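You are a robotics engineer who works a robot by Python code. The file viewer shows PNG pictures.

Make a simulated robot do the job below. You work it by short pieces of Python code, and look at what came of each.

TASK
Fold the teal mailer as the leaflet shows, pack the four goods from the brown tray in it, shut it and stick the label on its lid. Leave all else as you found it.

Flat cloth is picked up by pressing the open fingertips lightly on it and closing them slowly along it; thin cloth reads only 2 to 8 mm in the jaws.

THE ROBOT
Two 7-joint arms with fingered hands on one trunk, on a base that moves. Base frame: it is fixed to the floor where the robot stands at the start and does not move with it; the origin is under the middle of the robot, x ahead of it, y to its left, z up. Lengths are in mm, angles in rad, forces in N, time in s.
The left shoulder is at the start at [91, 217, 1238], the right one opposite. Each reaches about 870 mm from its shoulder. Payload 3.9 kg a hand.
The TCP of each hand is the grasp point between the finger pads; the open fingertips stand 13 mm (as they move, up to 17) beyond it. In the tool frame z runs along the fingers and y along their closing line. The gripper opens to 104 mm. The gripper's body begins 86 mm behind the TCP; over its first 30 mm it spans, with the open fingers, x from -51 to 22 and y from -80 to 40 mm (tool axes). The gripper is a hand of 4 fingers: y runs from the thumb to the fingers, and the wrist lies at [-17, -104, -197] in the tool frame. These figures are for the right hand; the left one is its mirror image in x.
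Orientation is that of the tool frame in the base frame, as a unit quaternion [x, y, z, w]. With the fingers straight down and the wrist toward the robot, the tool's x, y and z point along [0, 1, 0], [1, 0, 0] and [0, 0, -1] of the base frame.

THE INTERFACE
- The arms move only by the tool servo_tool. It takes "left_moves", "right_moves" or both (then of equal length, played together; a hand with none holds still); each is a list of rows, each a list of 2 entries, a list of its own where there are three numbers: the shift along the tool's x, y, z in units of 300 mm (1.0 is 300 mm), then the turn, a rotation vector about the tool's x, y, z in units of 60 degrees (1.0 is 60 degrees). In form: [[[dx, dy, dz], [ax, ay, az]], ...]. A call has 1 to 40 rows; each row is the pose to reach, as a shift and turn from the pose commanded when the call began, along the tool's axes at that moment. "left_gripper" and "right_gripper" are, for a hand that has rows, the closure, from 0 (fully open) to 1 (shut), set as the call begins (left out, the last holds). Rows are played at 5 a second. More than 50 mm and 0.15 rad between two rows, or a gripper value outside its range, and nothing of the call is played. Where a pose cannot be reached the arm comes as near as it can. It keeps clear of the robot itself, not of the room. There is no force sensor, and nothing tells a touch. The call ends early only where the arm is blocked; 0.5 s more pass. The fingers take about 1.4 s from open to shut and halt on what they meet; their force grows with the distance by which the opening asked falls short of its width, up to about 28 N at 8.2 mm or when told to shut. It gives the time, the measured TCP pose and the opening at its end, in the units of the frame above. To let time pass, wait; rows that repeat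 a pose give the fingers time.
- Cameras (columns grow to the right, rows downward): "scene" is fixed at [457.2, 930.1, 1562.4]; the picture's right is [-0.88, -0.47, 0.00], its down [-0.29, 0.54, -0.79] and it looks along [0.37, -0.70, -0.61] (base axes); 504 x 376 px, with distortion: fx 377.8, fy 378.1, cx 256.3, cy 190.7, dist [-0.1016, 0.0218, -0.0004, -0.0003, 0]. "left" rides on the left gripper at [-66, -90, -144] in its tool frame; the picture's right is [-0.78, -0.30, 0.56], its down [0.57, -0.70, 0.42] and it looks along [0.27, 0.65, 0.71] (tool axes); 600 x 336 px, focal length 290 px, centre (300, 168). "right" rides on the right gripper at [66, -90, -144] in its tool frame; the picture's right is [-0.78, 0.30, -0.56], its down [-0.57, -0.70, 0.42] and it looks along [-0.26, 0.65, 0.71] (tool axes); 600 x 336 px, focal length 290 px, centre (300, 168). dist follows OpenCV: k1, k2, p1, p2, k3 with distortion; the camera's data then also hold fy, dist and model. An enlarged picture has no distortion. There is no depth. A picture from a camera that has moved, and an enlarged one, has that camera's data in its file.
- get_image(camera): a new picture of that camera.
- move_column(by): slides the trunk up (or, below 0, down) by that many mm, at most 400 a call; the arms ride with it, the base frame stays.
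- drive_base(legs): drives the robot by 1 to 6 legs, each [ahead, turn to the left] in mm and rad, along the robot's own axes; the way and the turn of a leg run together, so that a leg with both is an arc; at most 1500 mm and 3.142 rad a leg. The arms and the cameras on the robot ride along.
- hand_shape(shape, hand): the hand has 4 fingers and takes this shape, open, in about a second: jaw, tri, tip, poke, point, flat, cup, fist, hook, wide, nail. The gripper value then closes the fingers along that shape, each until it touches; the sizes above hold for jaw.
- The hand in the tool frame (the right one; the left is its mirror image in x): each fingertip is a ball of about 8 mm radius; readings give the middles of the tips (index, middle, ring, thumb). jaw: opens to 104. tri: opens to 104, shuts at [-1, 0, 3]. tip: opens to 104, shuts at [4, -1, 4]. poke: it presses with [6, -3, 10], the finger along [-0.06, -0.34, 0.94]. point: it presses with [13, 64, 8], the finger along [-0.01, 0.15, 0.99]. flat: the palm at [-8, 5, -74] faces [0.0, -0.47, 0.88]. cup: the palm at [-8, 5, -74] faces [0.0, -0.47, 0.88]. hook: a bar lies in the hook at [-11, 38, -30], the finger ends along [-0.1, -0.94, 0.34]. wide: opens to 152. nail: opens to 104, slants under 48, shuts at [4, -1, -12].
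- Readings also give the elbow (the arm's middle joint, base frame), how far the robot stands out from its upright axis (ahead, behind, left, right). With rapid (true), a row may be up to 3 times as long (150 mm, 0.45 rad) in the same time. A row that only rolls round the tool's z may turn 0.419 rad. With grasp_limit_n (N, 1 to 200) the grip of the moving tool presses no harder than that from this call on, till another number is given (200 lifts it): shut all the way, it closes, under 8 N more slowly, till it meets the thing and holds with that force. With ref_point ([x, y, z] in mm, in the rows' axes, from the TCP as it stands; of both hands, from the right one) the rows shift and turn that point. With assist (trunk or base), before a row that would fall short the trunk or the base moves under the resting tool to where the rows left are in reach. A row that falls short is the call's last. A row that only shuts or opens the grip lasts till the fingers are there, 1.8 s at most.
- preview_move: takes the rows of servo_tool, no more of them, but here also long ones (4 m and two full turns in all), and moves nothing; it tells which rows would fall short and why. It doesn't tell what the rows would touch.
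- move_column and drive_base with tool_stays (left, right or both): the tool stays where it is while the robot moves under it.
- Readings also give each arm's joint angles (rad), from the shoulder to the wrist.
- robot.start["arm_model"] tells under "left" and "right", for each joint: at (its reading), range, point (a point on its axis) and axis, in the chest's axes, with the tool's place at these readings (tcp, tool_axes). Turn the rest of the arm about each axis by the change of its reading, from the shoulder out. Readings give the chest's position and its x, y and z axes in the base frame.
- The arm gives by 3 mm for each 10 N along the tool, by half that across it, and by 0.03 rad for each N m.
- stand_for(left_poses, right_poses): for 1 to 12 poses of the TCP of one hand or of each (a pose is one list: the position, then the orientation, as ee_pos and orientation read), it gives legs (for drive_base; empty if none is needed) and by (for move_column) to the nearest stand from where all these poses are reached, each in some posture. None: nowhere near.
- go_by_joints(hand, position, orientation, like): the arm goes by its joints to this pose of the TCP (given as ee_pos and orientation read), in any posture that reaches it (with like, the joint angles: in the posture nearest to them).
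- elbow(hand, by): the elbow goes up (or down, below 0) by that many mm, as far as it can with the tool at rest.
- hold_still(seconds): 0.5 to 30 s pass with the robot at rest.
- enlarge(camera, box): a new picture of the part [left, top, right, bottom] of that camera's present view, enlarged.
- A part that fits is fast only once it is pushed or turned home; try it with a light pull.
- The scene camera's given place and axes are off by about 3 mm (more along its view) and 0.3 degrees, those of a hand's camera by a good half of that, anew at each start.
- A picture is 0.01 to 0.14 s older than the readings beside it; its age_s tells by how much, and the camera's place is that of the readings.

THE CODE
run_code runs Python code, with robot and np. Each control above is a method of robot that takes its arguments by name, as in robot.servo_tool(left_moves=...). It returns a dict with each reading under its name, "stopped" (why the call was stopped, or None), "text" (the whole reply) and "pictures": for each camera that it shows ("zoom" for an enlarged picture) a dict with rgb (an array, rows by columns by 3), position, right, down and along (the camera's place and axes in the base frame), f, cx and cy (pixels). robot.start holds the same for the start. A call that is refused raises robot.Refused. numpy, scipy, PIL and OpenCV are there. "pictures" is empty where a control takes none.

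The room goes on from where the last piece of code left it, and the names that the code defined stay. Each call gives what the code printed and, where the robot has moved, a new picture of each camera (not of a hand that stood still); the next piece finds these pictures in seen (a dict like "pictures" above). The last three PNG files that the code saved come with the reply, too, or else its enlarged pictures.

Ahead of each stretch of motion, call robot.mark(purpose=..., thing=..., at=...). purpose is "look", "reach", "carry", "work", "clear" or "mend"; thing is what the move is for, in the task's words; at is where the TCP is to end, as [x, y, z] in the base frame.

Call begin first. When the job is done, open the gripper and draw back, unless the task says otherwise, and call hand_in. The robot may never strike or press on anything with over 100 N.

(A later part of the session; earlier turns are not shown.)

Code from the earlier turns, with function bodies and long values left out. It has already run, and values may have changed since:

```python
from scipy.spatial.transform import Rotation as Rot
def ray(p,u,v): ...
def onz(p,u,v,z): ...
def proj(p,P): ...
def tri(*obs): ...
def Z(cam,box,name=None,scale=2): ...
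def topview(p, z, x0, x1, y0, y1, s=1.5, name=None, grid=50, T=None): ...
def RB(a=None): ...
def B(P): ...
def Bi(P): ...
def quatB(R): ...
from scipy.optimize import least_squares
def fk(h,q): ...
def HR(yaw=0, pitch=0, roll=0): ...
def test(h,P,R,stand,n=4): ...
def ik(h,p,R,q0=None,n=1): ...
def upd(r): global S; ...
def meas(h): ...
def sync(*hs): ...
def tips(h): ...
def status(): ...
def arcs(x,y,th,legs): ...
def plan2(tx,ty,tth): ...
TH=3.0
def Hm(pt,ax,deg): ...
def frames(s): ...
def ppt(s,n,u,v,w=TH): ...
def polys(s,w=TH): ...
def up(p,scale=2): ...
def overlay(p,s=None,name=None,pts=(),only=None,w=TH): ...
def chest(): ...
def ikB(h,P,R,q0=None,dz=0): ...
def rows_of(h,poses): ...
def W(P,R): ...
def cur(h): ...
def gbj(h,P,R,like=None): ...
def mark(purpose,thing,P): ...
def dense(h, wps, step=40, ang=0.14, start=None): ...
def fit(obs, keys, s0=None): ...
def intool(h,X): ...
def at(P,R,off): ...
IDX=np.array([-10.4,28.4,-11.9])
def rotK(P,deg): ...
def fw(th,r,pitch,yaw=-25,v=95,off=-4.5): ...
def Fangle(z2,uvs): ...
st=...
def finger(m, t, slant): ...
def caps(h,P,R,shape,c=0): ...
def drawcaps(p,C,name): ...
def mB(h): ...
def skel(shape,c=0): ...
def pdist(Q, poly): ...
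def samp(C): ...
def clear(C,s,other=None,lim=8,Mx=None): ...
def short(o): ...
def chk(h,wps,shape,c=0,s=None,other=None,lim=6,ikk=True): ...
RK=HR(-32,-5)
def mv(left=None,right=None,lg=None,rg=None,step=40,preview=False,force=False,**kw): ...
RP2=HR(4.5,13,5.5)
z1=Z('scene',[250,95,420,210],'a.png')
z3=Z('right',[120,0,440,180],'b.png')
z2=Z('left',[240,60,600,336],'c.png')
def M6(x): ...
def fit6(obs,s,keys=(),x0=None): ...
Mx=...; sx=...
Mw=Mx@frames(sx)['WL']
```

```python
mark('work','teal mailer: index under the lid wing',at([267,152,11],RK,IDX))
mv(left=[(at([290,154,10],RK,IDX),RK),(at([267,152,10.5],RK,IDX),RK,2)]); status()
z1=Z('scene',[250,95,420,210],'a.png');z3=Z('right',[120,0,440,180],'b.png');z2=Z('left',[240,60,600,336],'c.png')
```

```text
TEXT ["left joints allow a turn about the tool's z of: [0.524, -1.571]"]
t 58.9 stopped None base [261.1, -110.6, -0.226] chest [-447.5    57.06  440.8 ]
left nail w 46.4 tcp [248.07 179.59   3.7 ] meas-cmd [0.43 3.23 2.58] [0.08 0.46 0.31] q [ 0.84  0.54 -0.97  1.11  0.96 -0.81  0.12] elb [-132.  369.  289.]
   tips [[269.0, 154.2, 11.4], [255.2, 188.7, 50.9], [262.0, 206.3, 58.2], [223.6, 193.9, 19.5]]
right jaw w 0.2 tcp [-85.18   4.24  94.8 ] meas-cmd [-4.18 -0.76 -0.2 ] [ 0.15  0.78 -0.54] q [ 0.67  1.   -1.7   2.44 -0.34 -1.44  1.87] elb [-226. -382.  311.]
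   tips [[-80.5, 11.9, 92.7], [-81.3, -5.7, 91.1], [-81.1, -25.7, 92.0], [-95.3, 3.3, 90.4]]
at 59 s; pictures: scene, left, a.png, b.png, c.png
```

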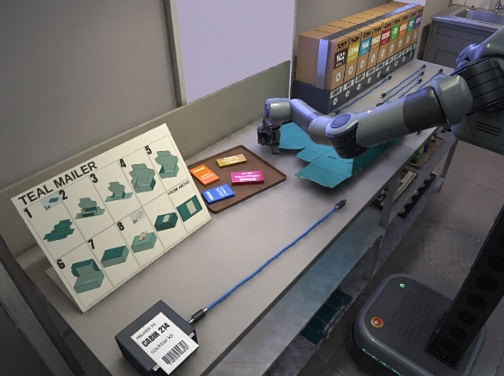

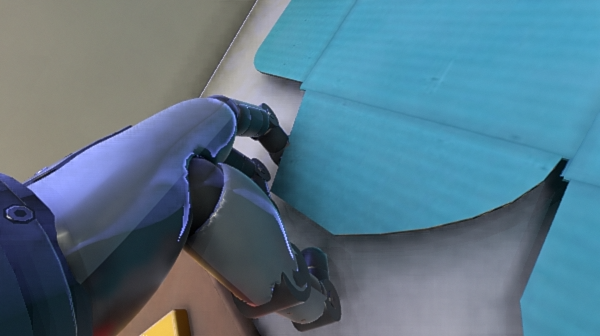

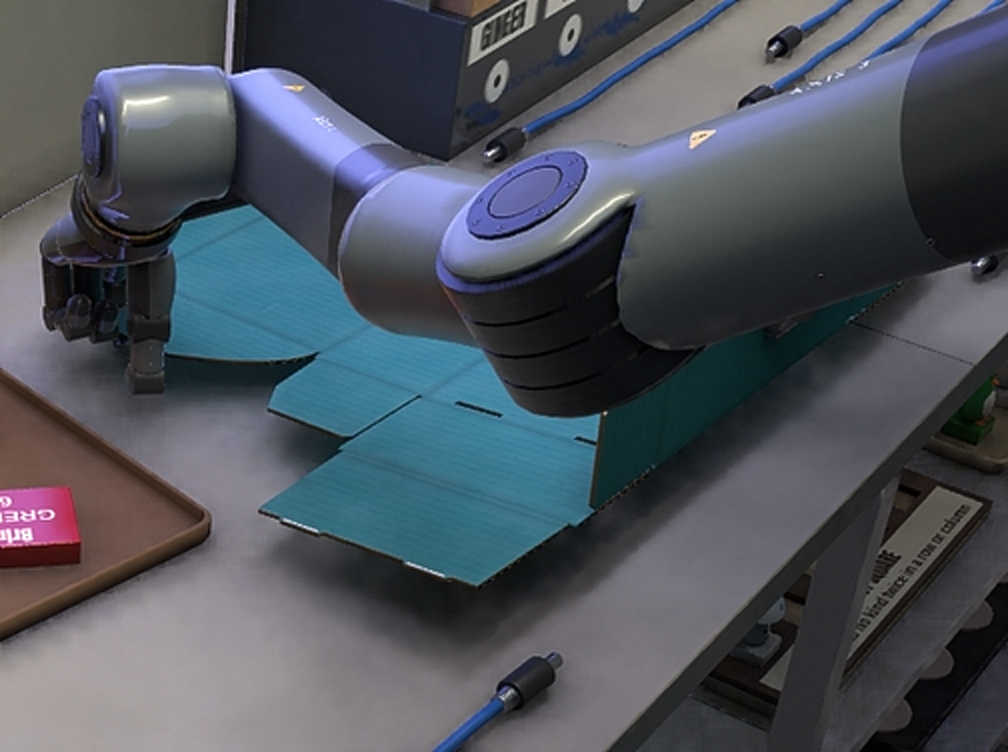

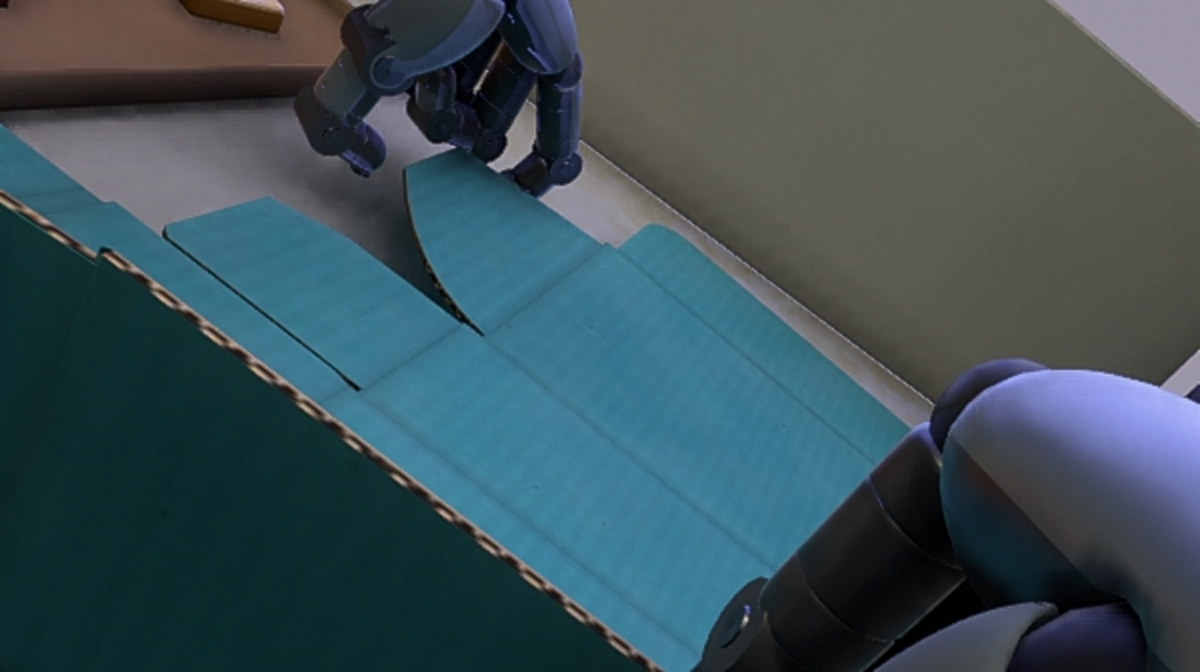

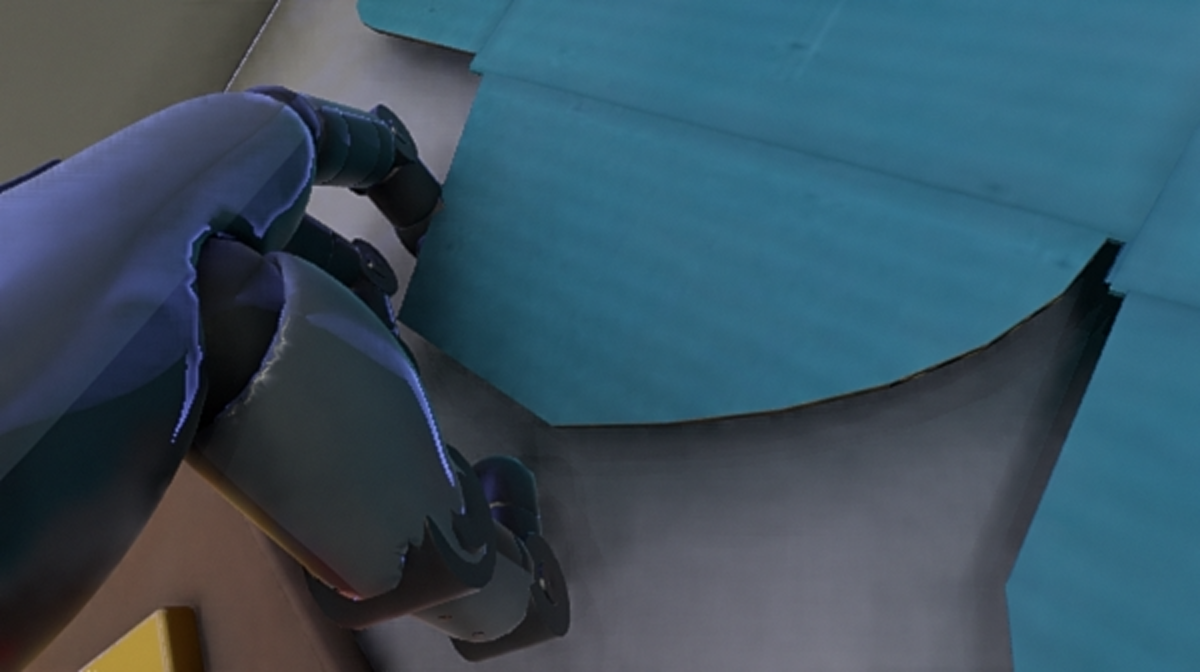

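```python
Mx,sx=fit6([(z2,(398,316),'WL',(275,181.5)),(z2,(553,425),'WL',(222,181.5)),(z2,(483,74),'WL',(299,110.5)),(z3,(456,149),'WL',(275,181.5)),(z3,(403,169),'WL',(222,181.5)),(z3,(269,196),'KL',(140,190.5)),(z1,(268,407),'KL',(140,190.5)),(z1,(478,585),'IL',(-71,287.5)),(z1,(259,510),'IL',(71,287.5)),(z1,(602,412),'FL',(-140,190.5,1.5))],st,['K','LID','WL','F'])
Mw=Mx@frames(sx)['WL']; print((Mw@[275,181.5,0,1])[:3],(Mw@[299,110.5,0,1])[:3], np.linalg.inv(Mw)@np.r_[tips('left')[0],1])
print(np.linalg.inv(Mx@frames(sx)['F'])@np.r_[mB('right')[0],1])
```

```text
[-15.4  -1.2  34.7   2.1   8.   -1.8   4.1   1.8   1.5  85. ] [2.  1.9 0.6 1.4 0.9 1.  1.7 0.6 0.4 0.1]
[265.34 170.65  22.84] [286.63  98.99  17.53] [279.68 164.54 -10.22   1.  ]
[-124.58    5.08    4.58    1.  ]
at 59 s; pictures: none, as the robot has not moved
```

```python
mark('work','teal mailer: set the blank down with the lid wing on the index',[-75.5,10,50])
mv(left=[(at([278,160,13],RK,IDX),RK,5)],right=[([-75.5,10,50],HR(5.5,4,0),5)]); status()
s2=dict(st,du=0,dv=5,da=-1.5,K=4,LID=2,WL=3)
z1=Z('scene',[250,95,420,210]);overlay(z1,s2,'a.png');z3=Z('right',[120,0,440,180]);overlay(z3,s2,'b.png');z2=Z('left',[240,60,600,336]);overlay(z2,s2,'c.png');
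```

```text
TEXT ["left joints allow a turn about the tool's z of: [0.524, -1.571]"]
t 61.0 stopped None base [261.1, -110.6, -0.226] chest [-447.01   58.09  441.  ]
left nail w 43.2 tcp [255.85 184.33   5.3 ] meas-cmd [-2.79 -0.04  1.68] [-0.25  0.11 -0.2 ] q [ 0.86  0.53 -0.96  1.07  1.   -0.81  0.07] elb [-127.  366.  293.]
   tips [[276.1, 159.9, 14.0], [262.8, 193.7, 52.4], [269.7, 211.2, 59.7], [231.4, 199.0, 20.8]]
right jaw w 0.2 tcp [-76.68  10.87  52.3 ] meas-cmd [-1.18  0.87  2.3 ] [ 0.32  0.07 -0.45] q [ 0.72  0.9  -1.68  2.33 -0.11 -1.44  1.77] elb [-202. -359.  302.]
   tips [[-72.6, 18.3, 48.3], [-72.9, 0.7, 49.1], [-72.0, -19.1, 52.1], [-86.0, 10.4, 49.6]]
at 61 s; pictures: scene, right, left, a.png, b.png, c.png
```

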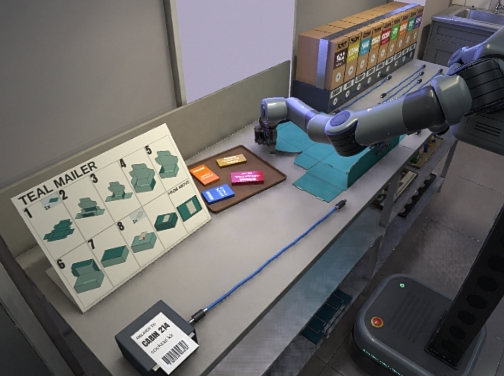

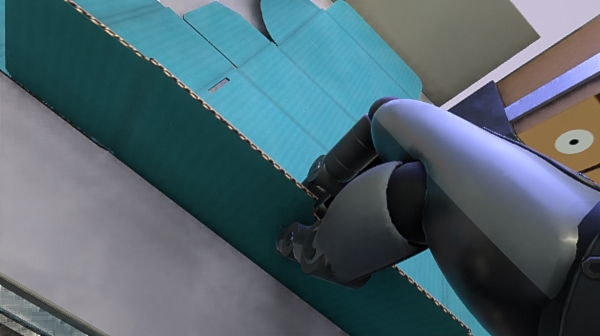

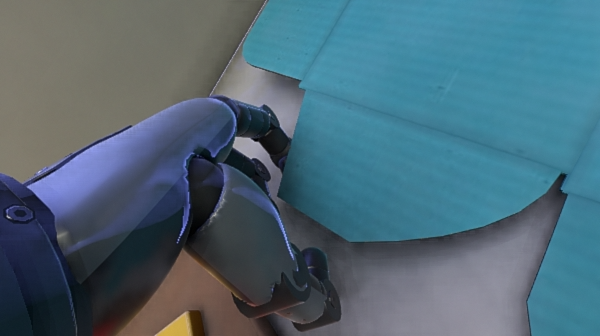

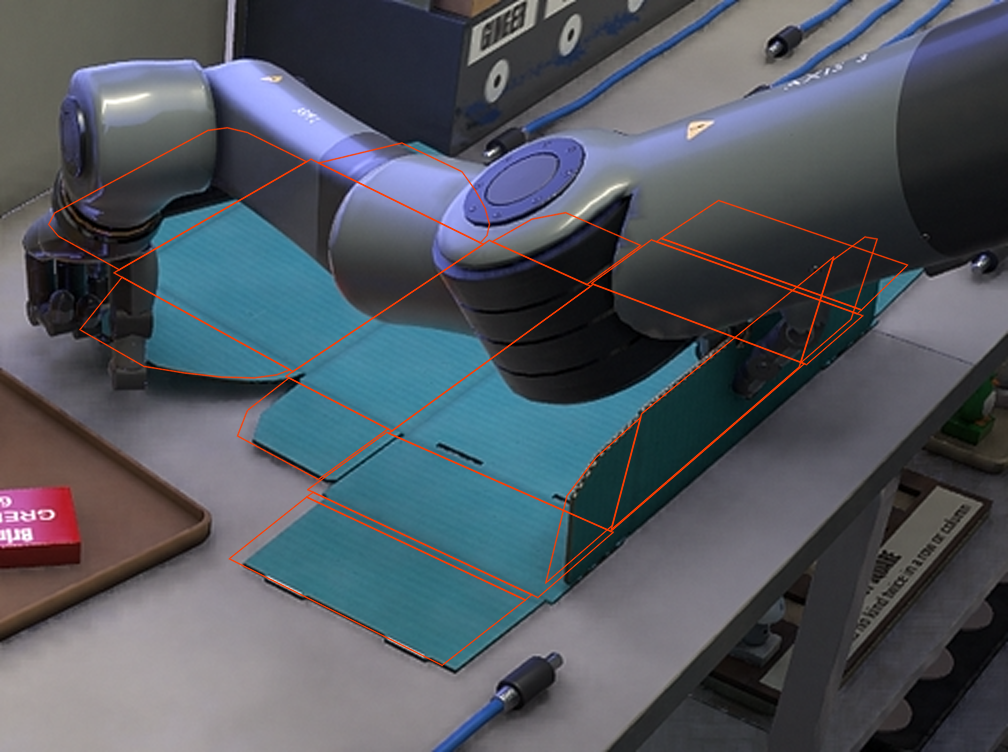

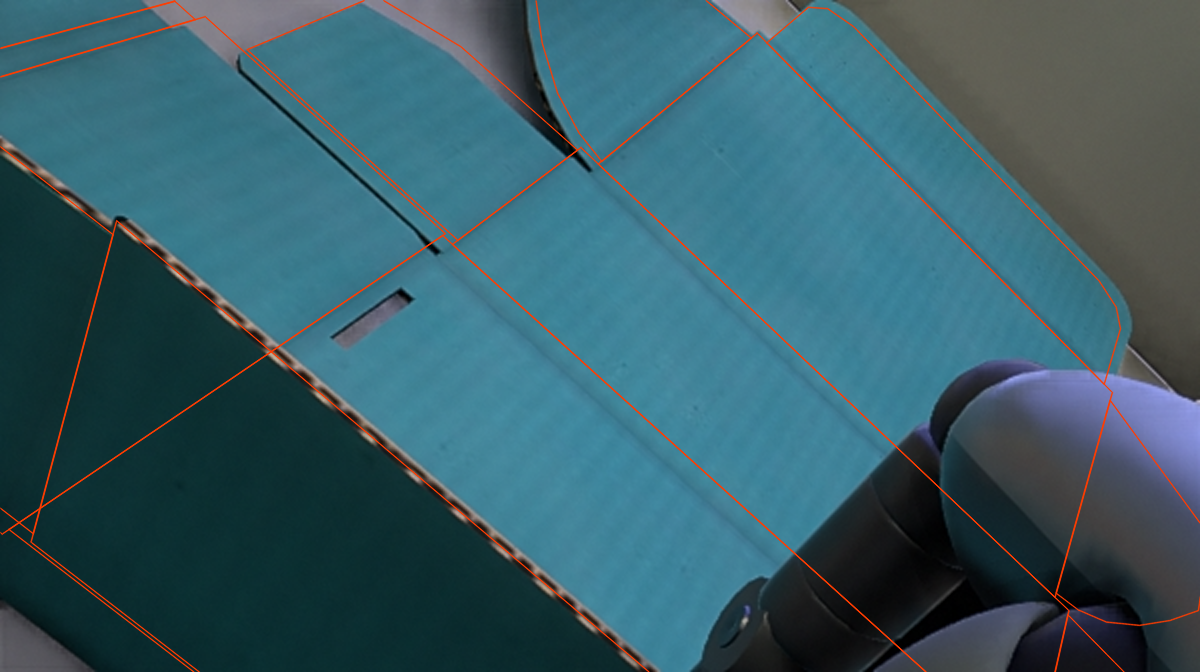

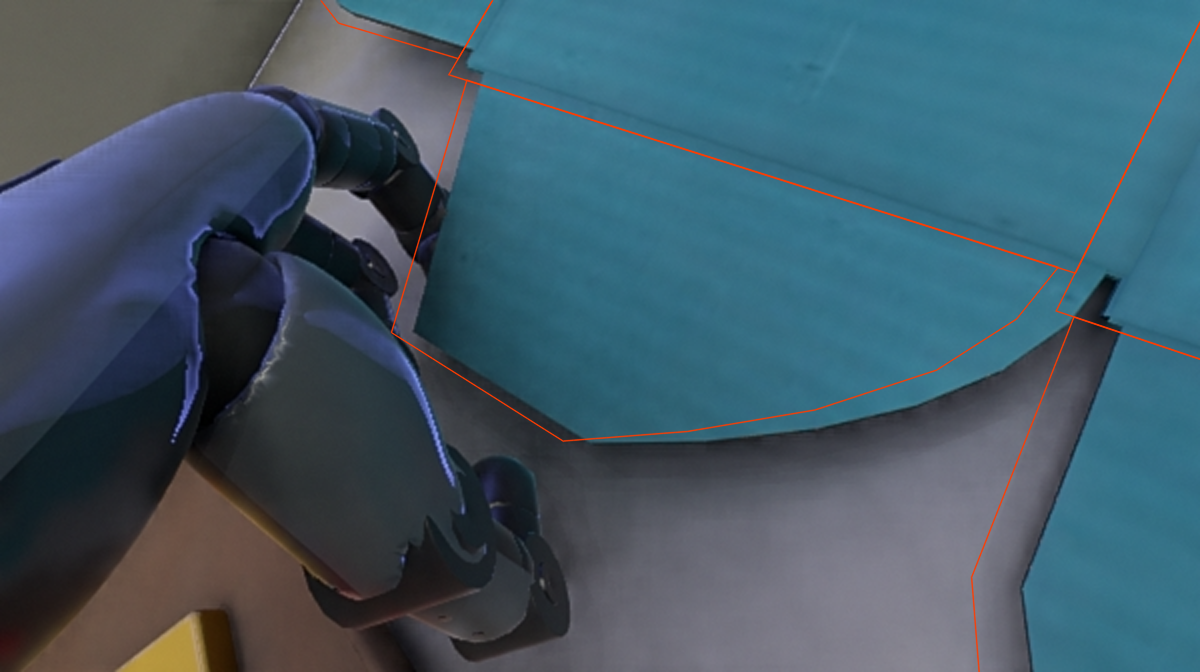

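```python
s2=fit([(z2,(414,330),'WL',(275,181.5)),(z2,(587,442),'WL',(222,181.5)),(z2,(482,72),'WL',(299,110.5)),(z2,(1021,585),'KL',(152,165)),(z3,(440,254),'base',(77.5,119)),(z1,(253,440),'KL',(140,190.5)),(z1,(455,669),'IL',(-71,287.5)),(z1,(243,562),'IL',(71,287.5)),(z1,(570,497),'FL',(-140,190.5,1.5)),(z3,(757,32),'LID',(306,110.5))],['du','dv','da','K','LID','WL','F'],s2)
print(np.linalg.inv(frames(s2)['WL'])@np.r_[tips('left')[0],1])
st.update(du=s2['du'],dv=s2['dv'],da=s2['da'])
def bend(K,vf=135,rf=205):
    m=min(K+8,48)
    return dict(st,K=K,LID=m*1.07*(rf-81)/rf,WL=m*1.7*(vf-110.5)/rf,F=87)
def hook(K,yaw,pitch,vf,depth):
    s=bend(K,vf); ue=299-(vf-110.5)*24/71; Rk=HR(yaw,pitch)
    return (at(ppt(s,'WL',ue-depth,vf,-8.5),Rk,IDX),Rk),s
L=[hook(*a) for a in [(8,-32,-7,163,6),(16,-28,-8,158,9),(26,-22,-8,150,11),(38,-18,-8,143,13),(50,-18,-8,138,14),(62,-20,-6,136,14),(74,-24,-6,136,14),(86,-28,-8,136,14),(98,-32,-12,136,14),(108,-35,-16,136,14),(116,-38,-20,136,14)]]
RHOLD=(np.array([-95,45,12.]),HR(3,-3))
chk('left',[l[0] for l in L],'nail',0,[l[1] for l in L],caps('right',*RHOLD,'jaw',0))
chk('right',[RHOLD]*2,'jaw',0,[L[0][1],L[-1][1]])
```

```text
{'du': -7.6, 'dv': 3.2, 'da': -1.6, 'K': 3.7, 'LID': 3.6, 'WL': 3.8, 'F': 93.8} res [1.6 1.8 0.8 1.6 1.  2.6 0.2 0.9 1.2 1.5]
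[279.47 163.71 -10.46   1.  ]
0 [247. 184.  38.] ik0.0 q[0.9, 0.6, -0.9, 1.2, 1.0, -0.9, 0.1] f01|WL:-1.1 f02|WL:-0.5 f11|WL:3.9
1 [230. 178.  75.] ik0.0 q[0.8, 0.7, -0.9, 1.4, 0.9, -1.0, 0.3] f01|WL:0.4 f02|WL:0.6 f11|WL:0.8 f12|WL:3.9
2 [202. 169. 115.] ik0.0 q[0.8, 0.7, -0.9, 1.6, 0.8, -1.2, 0.5] f11|WL:0.3 f02|WL:0.7 f12|WL:1.8 f01|WL:4.7
3 [158. 162. 151.] ik0.0 q[0.8, 0.8, -0.8, 1.8, 0.8, -1.3, 0.7] f02|WL:0.9 f11|WL:2.2 f12|WL:3.7
4 [122. 157. 172.] ik0.0 q[0.7, 0.9, -0.8, 2.0, 0.8, -1.4, 0.8] f02|WL:1.0 f11|WL:4.1 f12|WL:5.6
5 [ 85. 157. 183.] ik0.0 q[0.6, 0.9, -0.8, 2.2, 0.7, -1.4, 0.8] f02|WL:1.1
6 [ 46. 160. 187.] ik0.0 q[0.6, 1.0, -0.8, 2.3, 0.8, -1.4, 0.8] f02|WL:1.3
7 [  8. 163. 183.] ik0.0 q[0.5, 1.1, -0.7, 2.4, 0.8, -1.4, 0.8] f02|WL:1.4
8 [-30. 165. 172.] ik0.0 q[0.5, 1.1, -0.8, 2.5, 0.8, -1.4, 0.8] f02|WL:1.5
9 [-58. 167. 157.] ik0.0 q[0.3, 0.9, -0.6, 2.5, 0.7, -1.6, 0.6] f02|WL:1.6
10 [-78. 169. 142.] ik0.0 q[0.3, 0.8, -0.7, 2.5, 0.7, -1.7, 0.5] f02|WL:1.6
0 [-95.  45.  12.] ik0.0 q[0.7, 0.7, -1.7, 2.2, 0.0, -1.5, 1.8] f12|base:-5.5 f02|base:-4.5 f12|table:-2.6 f02|table:-1.6 f22|base:-1.5 f22|table:1.4 palm|F:3.2 t2|table:5.6
1 [-95.  45.  12.] ik0.0 q[0.7, 0.7, -1.7, 2.2, 0.0, -1.5, 1.8] wrist|T:-26.2 flange|T:-18.0 wrist2|T:-14.9 f12|base:-5.5 f02|base:-4.5 f12|table:-2.6 f02|table:-1.6 f22|base:-1.5 f22|table:1.4 palm|F:3.2 t2|table:5.6
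at 61 s; pictures: none, as the robot has not moved
```

```python
h0=hook(5,-32,-8,163,6)[0]
mark('work','teal mailer: index deeper under the lid wing',h0[0])
mv(left=[(h0[0],h0[1],2)])
mark('reach','teal mailer: hold the base panel down',[-92,45,10])
mv(right=[([-76,11,53],HR(5,3),2),([-90,42,40],HR(2,-3),3),([-92,45,24],HR(1,-3),2),([-92,45,10],HR(1,-3),2)],rg=0); status()
s2=bend(6,163)
z1=Z('scene',[250,95,420,210]);overlay(z1,s2,'a.png');z3=Z('right',[0,0,600,336]);overlay(z3,s2,'b.png');z2=Z('left',[240,60,600,336]);overlay(z2,s2,'c.png');
```

```text
TEXT ["left joints allow a turn about the tool's z of: [0.524, -1.571]"]
t 64.1 stopped None base [261.1, -110.6, -0.226] chest [-448.76   57.2   440.6 ]
left nail w 43.6 tcp [246.72 185.85  24.8 ] meas-cmd [-3.1   1.82  1.4 ] [-0.01 -0.04 -0.02] q [ 0.89  0.58 -0.98  1.15  1.01 -0.9   0.13] elb [-126.  378.  305.]
   tips [[266.5, 162.0, 33.1], [255.6, 193.7, 71.9], [262.8, 211.1, 79.4], [222.9, 199.9, 41.8]]
right jaw w 94.9 tcp [-92.04  48.18  15.5 ] meas-cmd [-0.04  3.18  5.5 ] [ 0.14 -1.03 -0.51] q [ 0.7   0.7  -1.66  2.19  0.   -1.52  1.81] elb [-193. -313.  264.]
   tips [[-35.0, 60.4, 10.3], [-33.9, 37.7, 10.1], [-32.4, 13.1, 13.3], [-152.2, 47.9, 16.6]]
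at 67 s; pictures: scene, right, left, a.png, b.png, c.png
```

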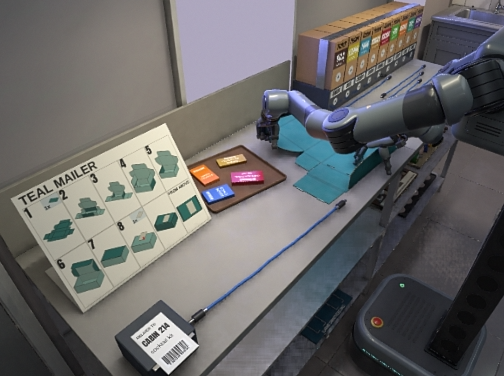

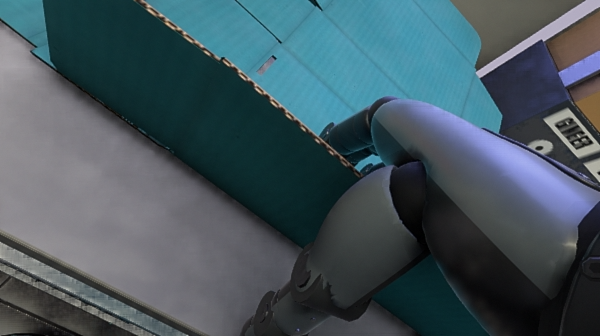

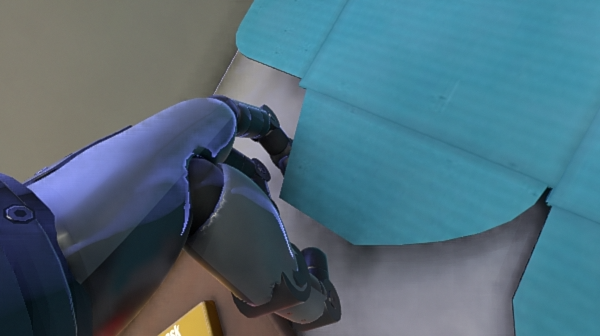

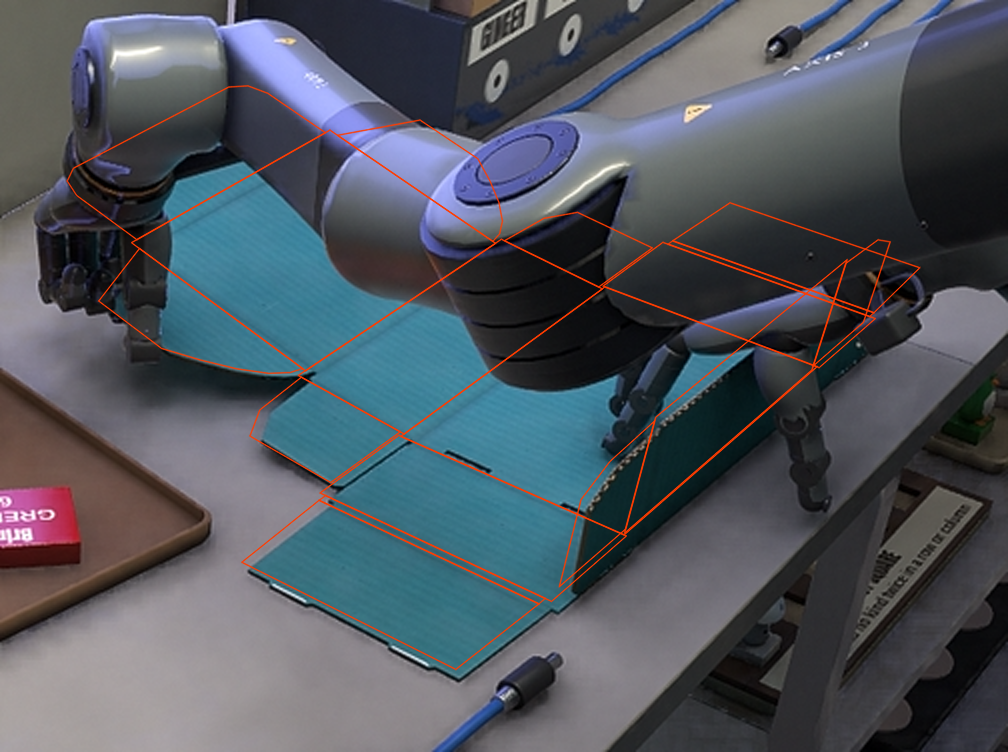

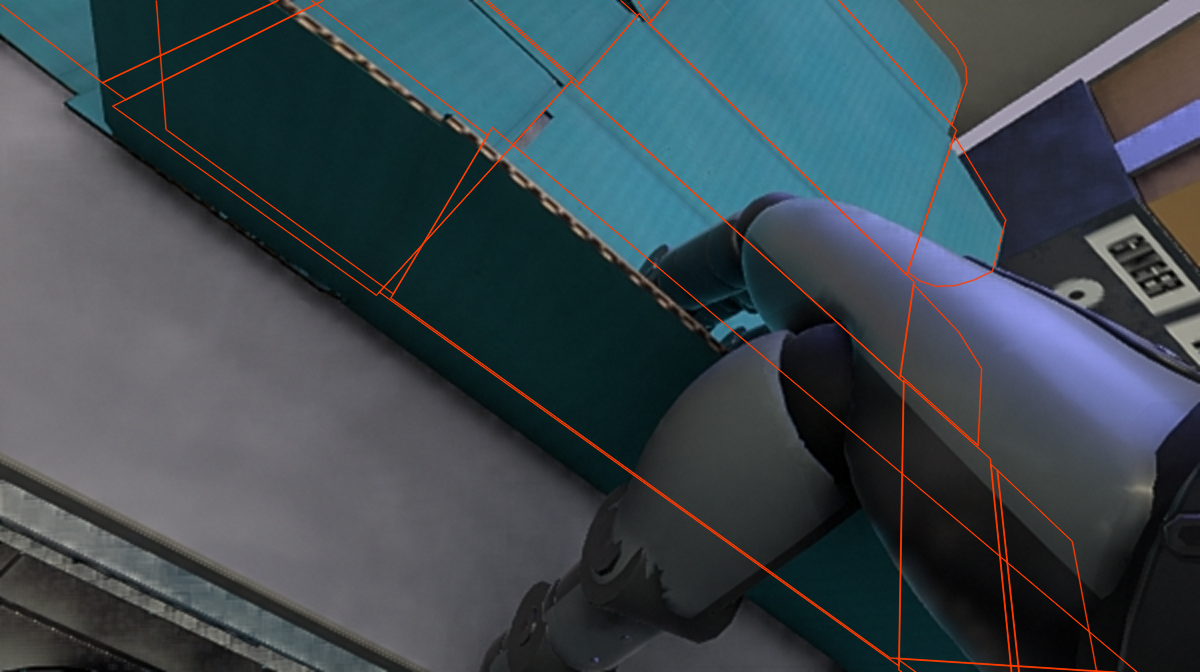

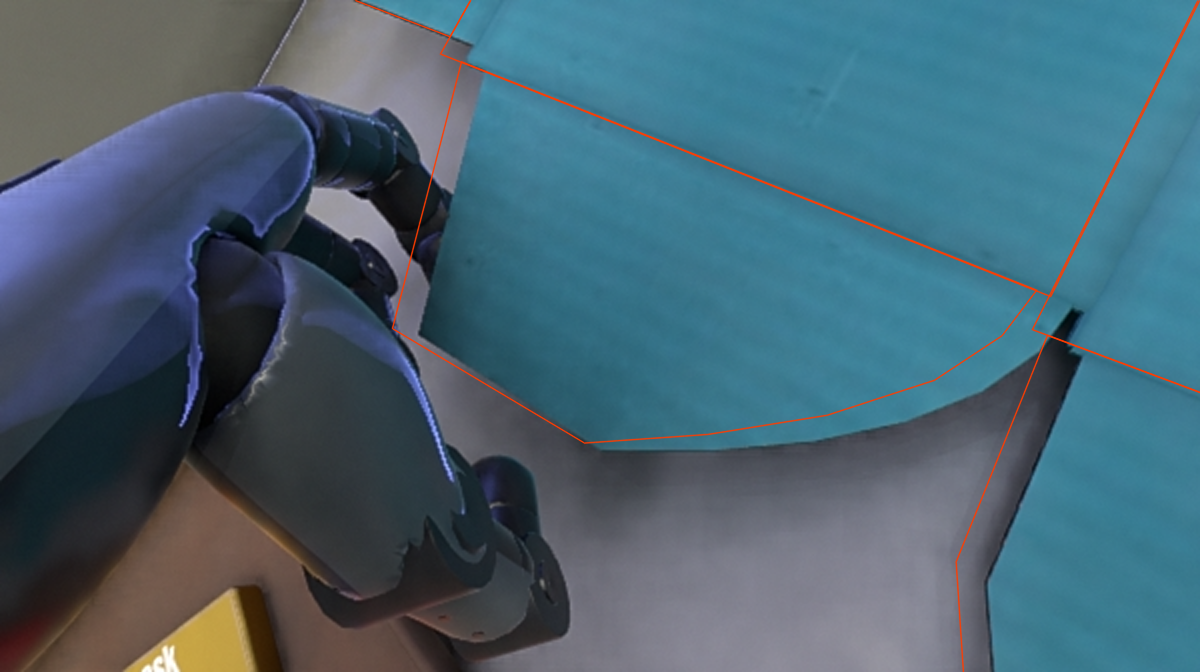

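```python
s2=fit([(z2,(418,334),'WL',(275,181.5)),(z2,(600,450),'WL',(222,181.5)),(z2,(484,72),'WL',(299,110.5)),(z2,(986,580),'KL',(152,165)),(z3,(563,86),'base',(77.5,119)),(z1,(262,440),'KL',(140,190.5)),(z1,(459,677),'IL',(-71,287.5)),(z1,(247,570),'IL',(71,287.5)),(z1,(586,512),'FL',(-140,190.5,1.5)),(z3,(66,103),'SL',(-78,203))],['du','dv','da','K','LID','WL','F'],s2)
print(np.linalg.inv(frames(s2)['WL'])@np.r_[tips('left')[0],1])
st.update(du=s2['du'],dv=s2['dv'],da=s2['da'])
L=[hook(*a) for a in [(8,-31,-9,162,3),(12,-30,-9,160,6),(17,-27,-9,157,8),(23,-24,-9,153,10)]]
mark('work','teal mailer: raise the back wall',L[-1][0][0])
mv(left=[l[0] for l in L]); status(); s2=L[-1][1]
z1=Z('scene',[250,70,420,210]);overlay(z1,s2,'a.png');z2=Z('left',[240,60,600,336]);overlay(z2,s2,'c.png');
```

```text
{'du': -17.6, 'dv': 7.4, 'da': -2.6, 'K': 7.3, 'LID': 5.2, 'WL': 7.6, 'F': 87.8} res [1.1 2.1 1.6 2.6 0.9 2.8 0.6 1.6 1.9 0.8]
[279.35 166.09 -11.1    1.  ]
TEXT ["left joints allow a turn about the tool's z of: [1.222, -2.094]"]
t 69.5 stopped None base [261.1, -110.6, -0.226] chest [-446.52   58.19  439.8 ]
left nail w 43.3 tcp [201.63 172.91 106.3 ] meas-cmd [-2.17  0.6   1.77] [-0.09  0.3  -0.09] q [ 0.83  0.74 -0.91  1.57  0.88 -1.14  0.49] elb [-144.  420.  314.]
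   tips [[225.3, 151.8, 113.5], [210.4, 181.7, 153.3], [215.3, 199.8, 160.8], [176.5, 183.4, 123.9]]
right jaw w 94.6 tcp [-90.74  48.76  13.8 ] meas-cmd [1.26 3.76 3.8 ] [ 0.07 -1.12 -0.35] q [ 0.7   0.7  -1.66  2.19  0.   -1.52  1.81] elb [-193. -313.  264.]
   tips [[-33.7, 61.1, 8.6], [-31.8, 38.1, 8.8], [-31.0, 13.8, 11.7], [-150.9, 48.3, 14.8]]
at 71 s; pictures: scene, left, a.png, c.png
```

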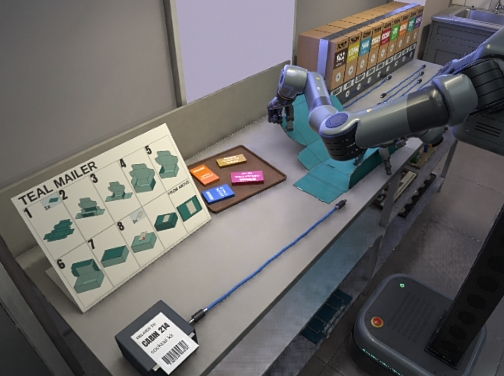

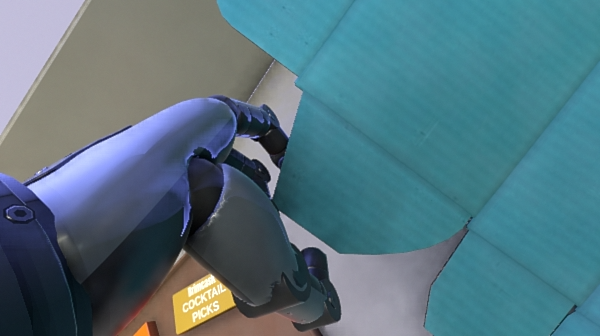

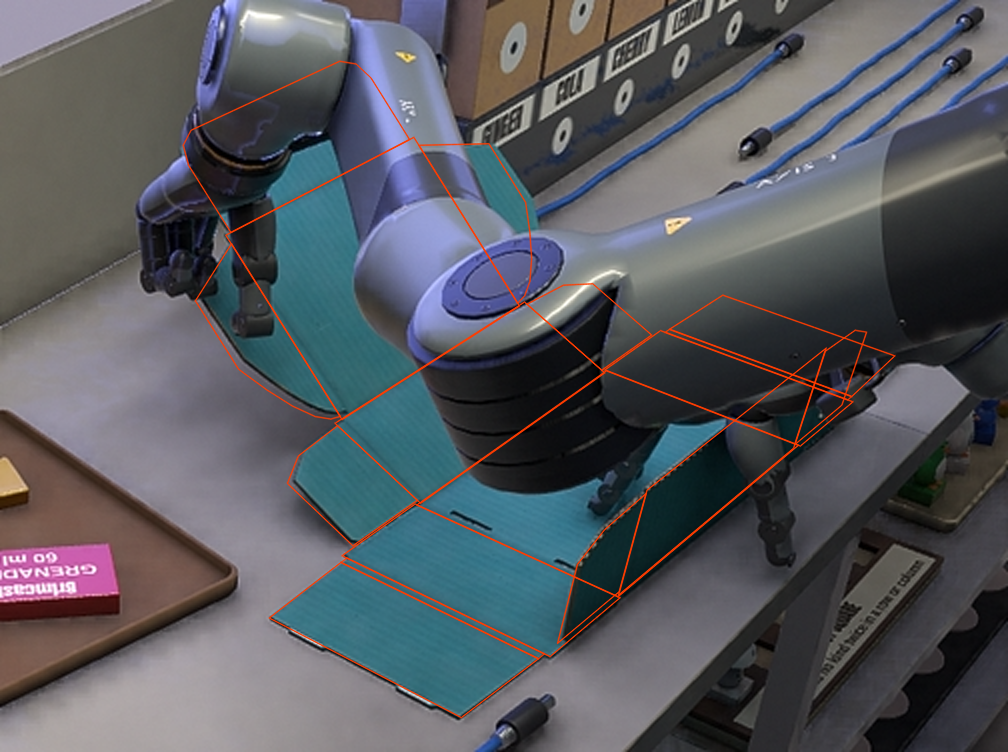

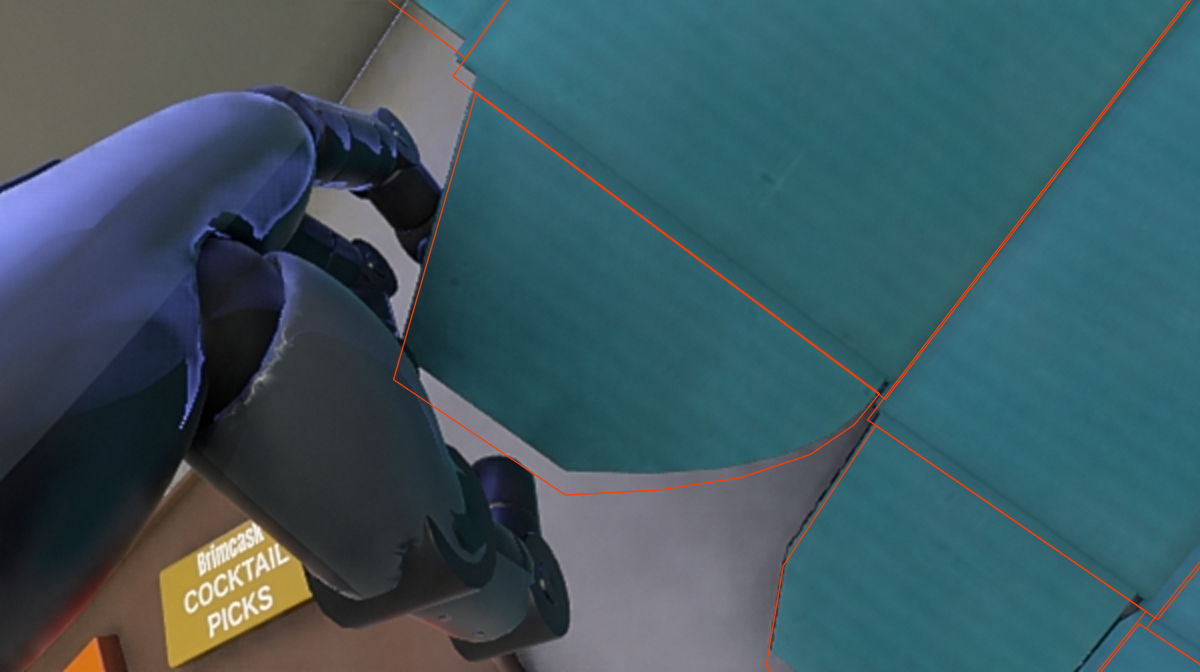

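```python
L=[hook(*a) for a in [(30,-21,-8,147,12),(38,-19,-8,142,13),(46,-18,-8,138,14),(55,-19,-7,136,14),(64,-21,-6,135,14),(73,-24,-6,135,14)]]
mark('work','teal mailer: raise the back wall',L[-1][0][0])
mv(left=[l[0] for l in L],right=[([-92,45,6],HR(1,-3))]); status(); s2=L[-1][1]
z1=Z('scene',[270,50,440,210]);overlay(z1,s2,'a.png');z2=Z('left',[240,60,600,336]);overlay(z2,s2,'c.png');
```

```text
TEXT ["left joints allow a turn about the tool's z of: [3.84, -1.92]"]
t 74.7 stopped None base [261.1, -110.6, -0.226] chest [-448.52   58.48  440.9 ]
left nail w 42.9 tcp [ 41.19 163.77 191.6 ] meas-cmd [-1.27  2.15  4.48] [-0.32  0.08 -0.09] q [ 0.59  1.05 -0.76  2.33  0.79 -1.36  0.83] elb [-217.  500.  329.]
   tips [[63.7, 142.6, 199.5], [47.5, 173.7, 238.7], [52.0, 192.0, 246.0], [15.2, 174.7, 207.6]]
right jaw w 95.9 tcp [-90.84  47.82  13.6 ] meas-cmd [1.16 2.82 7.6 ] [ 0.11 -2.18 -0.6 ] q [ 0.69  0.7  -1.67  2.18 -0.02 -1.52  1.82] elb [-190. -313.  262.]
   tips [[-33.7, 59.9, 9.5], [-30.4, 38.1, 9.1], [-31.2, 12.6, 12.6], [-151.1, 47.6, 13.5]]
at 76 s; pictures: scene, left, a.png, c.png
```

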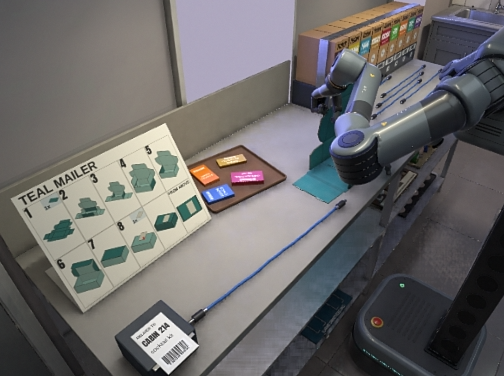

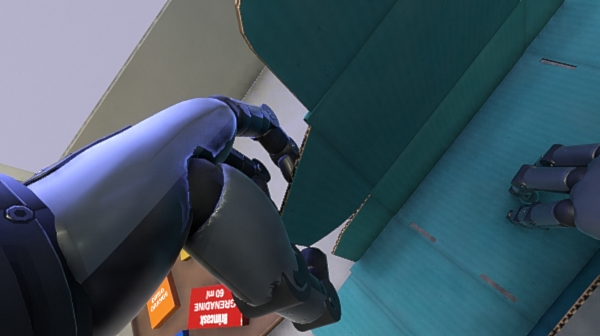

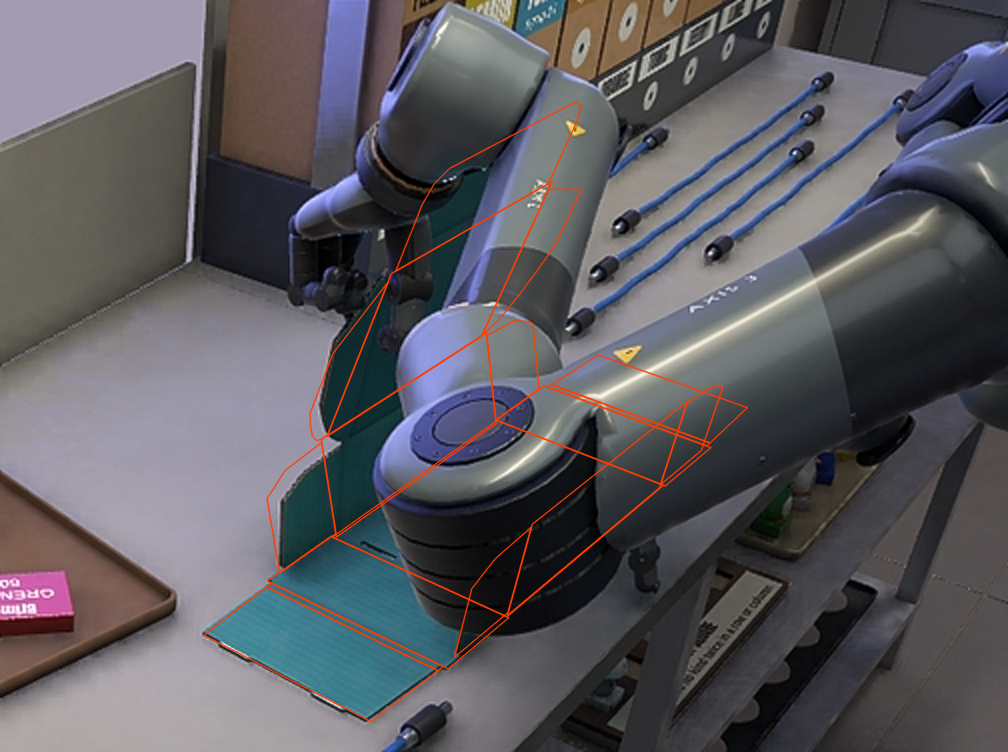

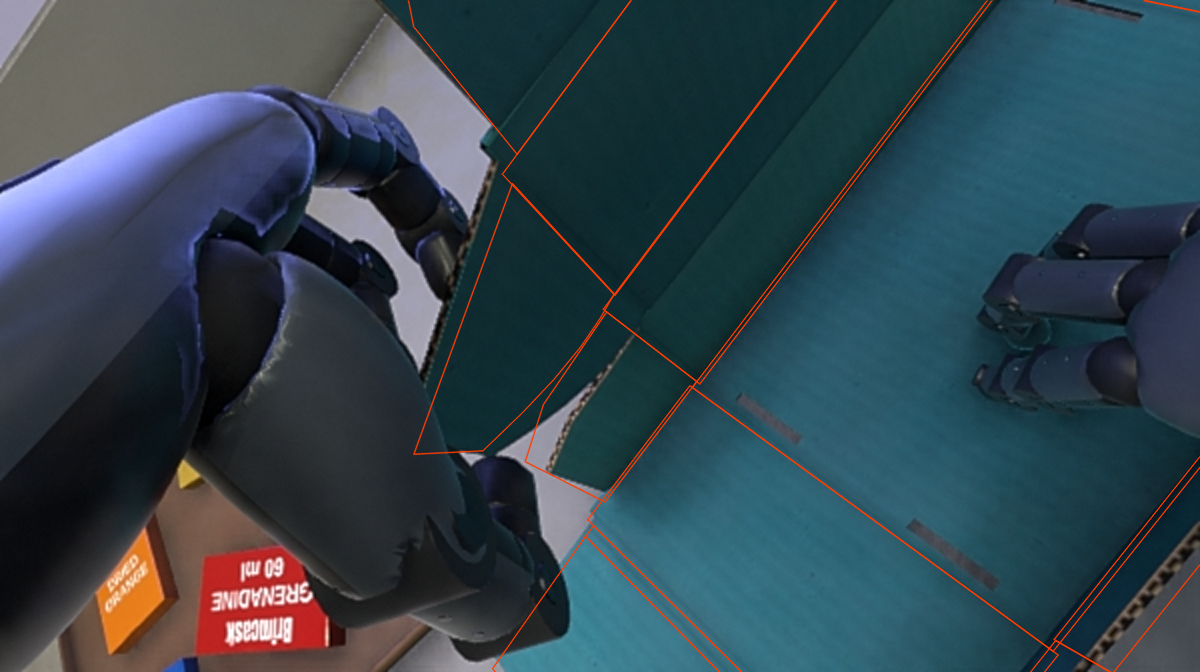

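```python
s3=fit([(z2,(485,456),'WL',(222,181.5)),(z2,(498,160),'WL',(299,110.5)),(z2,(632,335),'K',(157.5,118)),(z2,(550,472),'KL',(140,190.5)),(z1,(280,500),'KL',(140,190.5)),(z1,(338,441),'K',(157.5,118)),(z1,(367,718),'IL',(-71,287.5)),(z1,(202,633),'IL',(71,287.5)),(z2,(738,398),'base',(55.5,116.5)),(z2,(995,584),'base',(-55.5,116.5))],['du','dv','da','K','LID','WL'],s2)
print(np.linalg.inv(frames(s3)['WL'])@np.r_[tips('left')[0],1])
overlay(z2,s3,'c.png');overlay(Z('right',[0,0,600,336]),s3,'b.png');
```

```text
{'du': -16.8, 'dv': 5.7, 'da': -3.0, 'K': 85.8, 'LID': 10.9, 'WL': 7.9} res [0.5 0.1 4.5 2.8 1.4 2.1 0.8 0.9 1.5 0.9]
[274.95 139.95  -7.3    1.  ]
at 78 s; pictures: c.png, b.png
```

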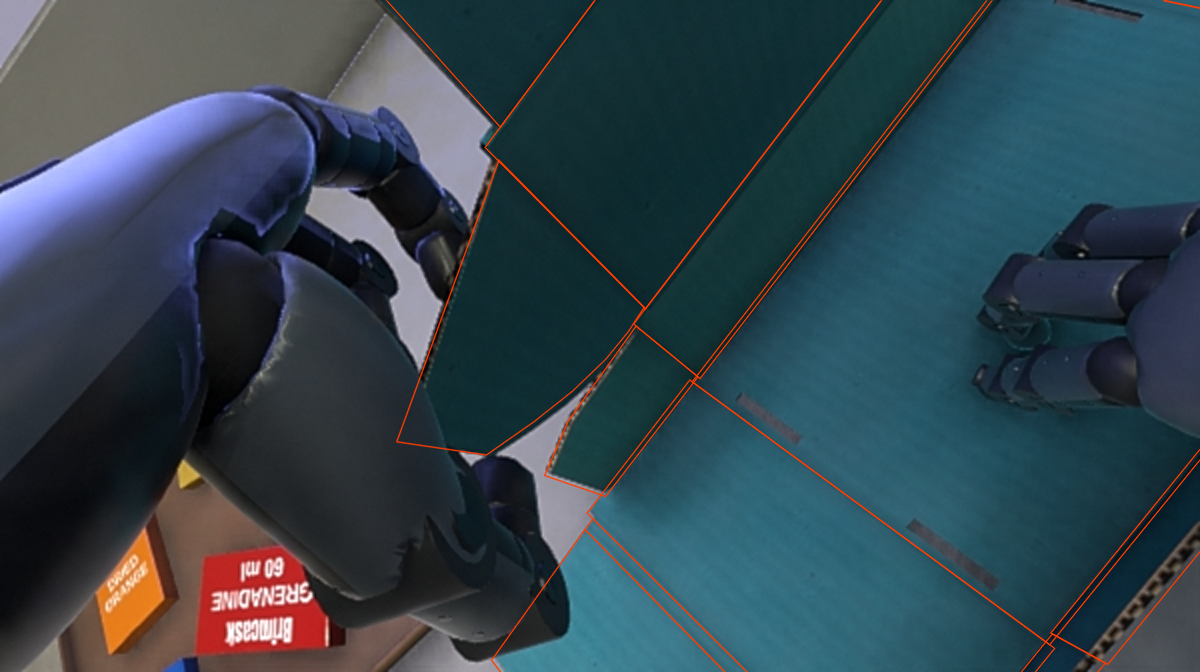

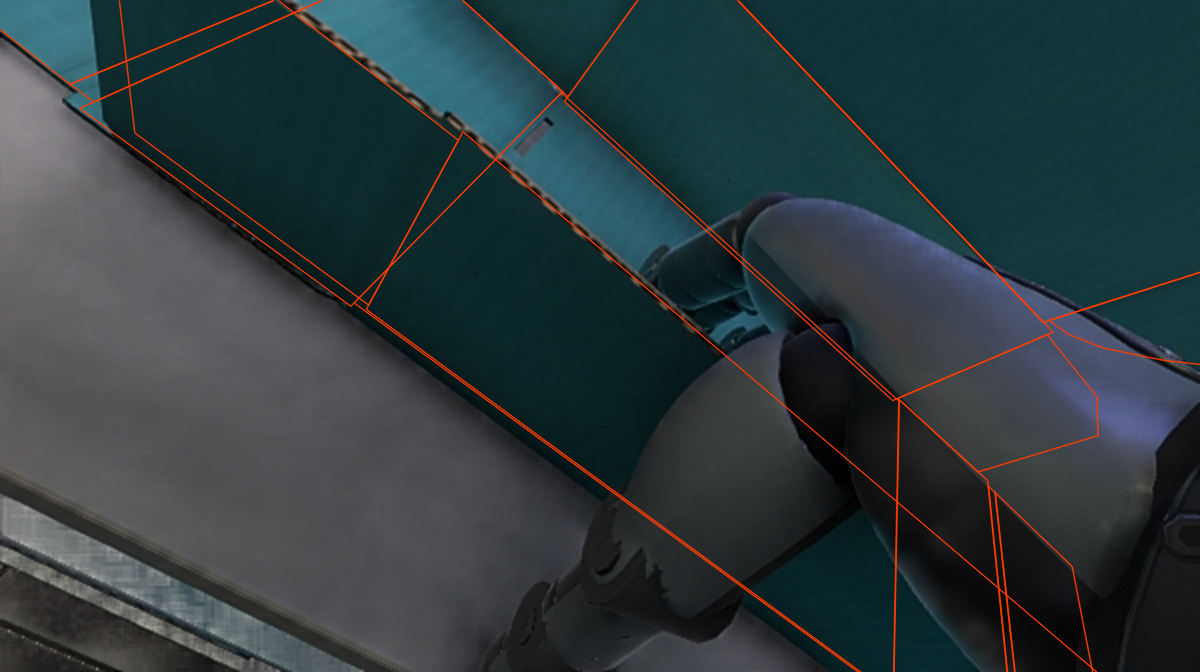

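```python
st.update(du=s3['du'],dv=s3['dv'],da=s3['da'])
def hook2(K,e,yaw,pitch,vf=137,depth=13):
    s=dict(st,K=K,LID=11*e/48,WL=8*e/48,F=87); ue=299-(vf-110.5)*24/71; Rk=HR(yaw,pitch)
    return (at(ppt(s,'WL',ue-depth,vf,-8),Rk,IDX)-[-1.5,2,3],Rk),s
print(hook2(85.8,48,-24,-6)[0][0],cur('left')[0])
L=[hook2(*a) for a in [(76,39,-22,-6),(66,29,-20,-7),(56,19,-19,-8),(46,9,-19,-8)]]
mark('work','teal mailer: ease the back wall to rest',L[-1][0][0])
mv(left=[l[0] for l in L]); status(); s2=L[-1][1]
z1=Z('scene',[270,50,440,210]);overlay(z1,s2,'a.png');z2=Z('left',[240,60,600,336]);overlay(z2,s2,'c.png');
```

```text
[ 42.95 159.24 189.79] [ 42.45 161.62 187.12]
TEXT ["left joints allow a turn about the tool's z of: [1.571, -2.094]"]
t 80.7 stopped None base [261.1, -110.6, -0.226] chest [-448.13   58.56  441.3 ]
left nail w 43.4 tcp [184.73 148.73 138.  ] meas-cmd [-1.17 -0.22  6.02] [-0.22  0.1  -0.46] q [ 0.84  0.75 -0.91  1.7   0.81 -1.23  0.68] elb [-144.  423.  320.]
   tips [[210.2, 129.7, 146.9], [190.7, 158.4, 183.9], [195.1, 177.0, 192.5], [158.5, 157.3, 155.0]]
right jaw w 95.8 tcp [-91.43  47.69  14.4 ] meas-cmd [0.57 2.69 8.4 ] [ 0.02 -2.1  -0.6 ] q [ 0.69  0.7  -1.67  2.17 -0.02 -1.52  1.82] elb [-194. -314.  265.]
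   tips [[-34.3, 59.8, 10.2], [-31.0, 37.9, 9.9], [-31.8, 12.5, 13.4], [-151.6, 47.5, 14.3]]
at 82 s; pictures: scene, left, a.png, c.png
```

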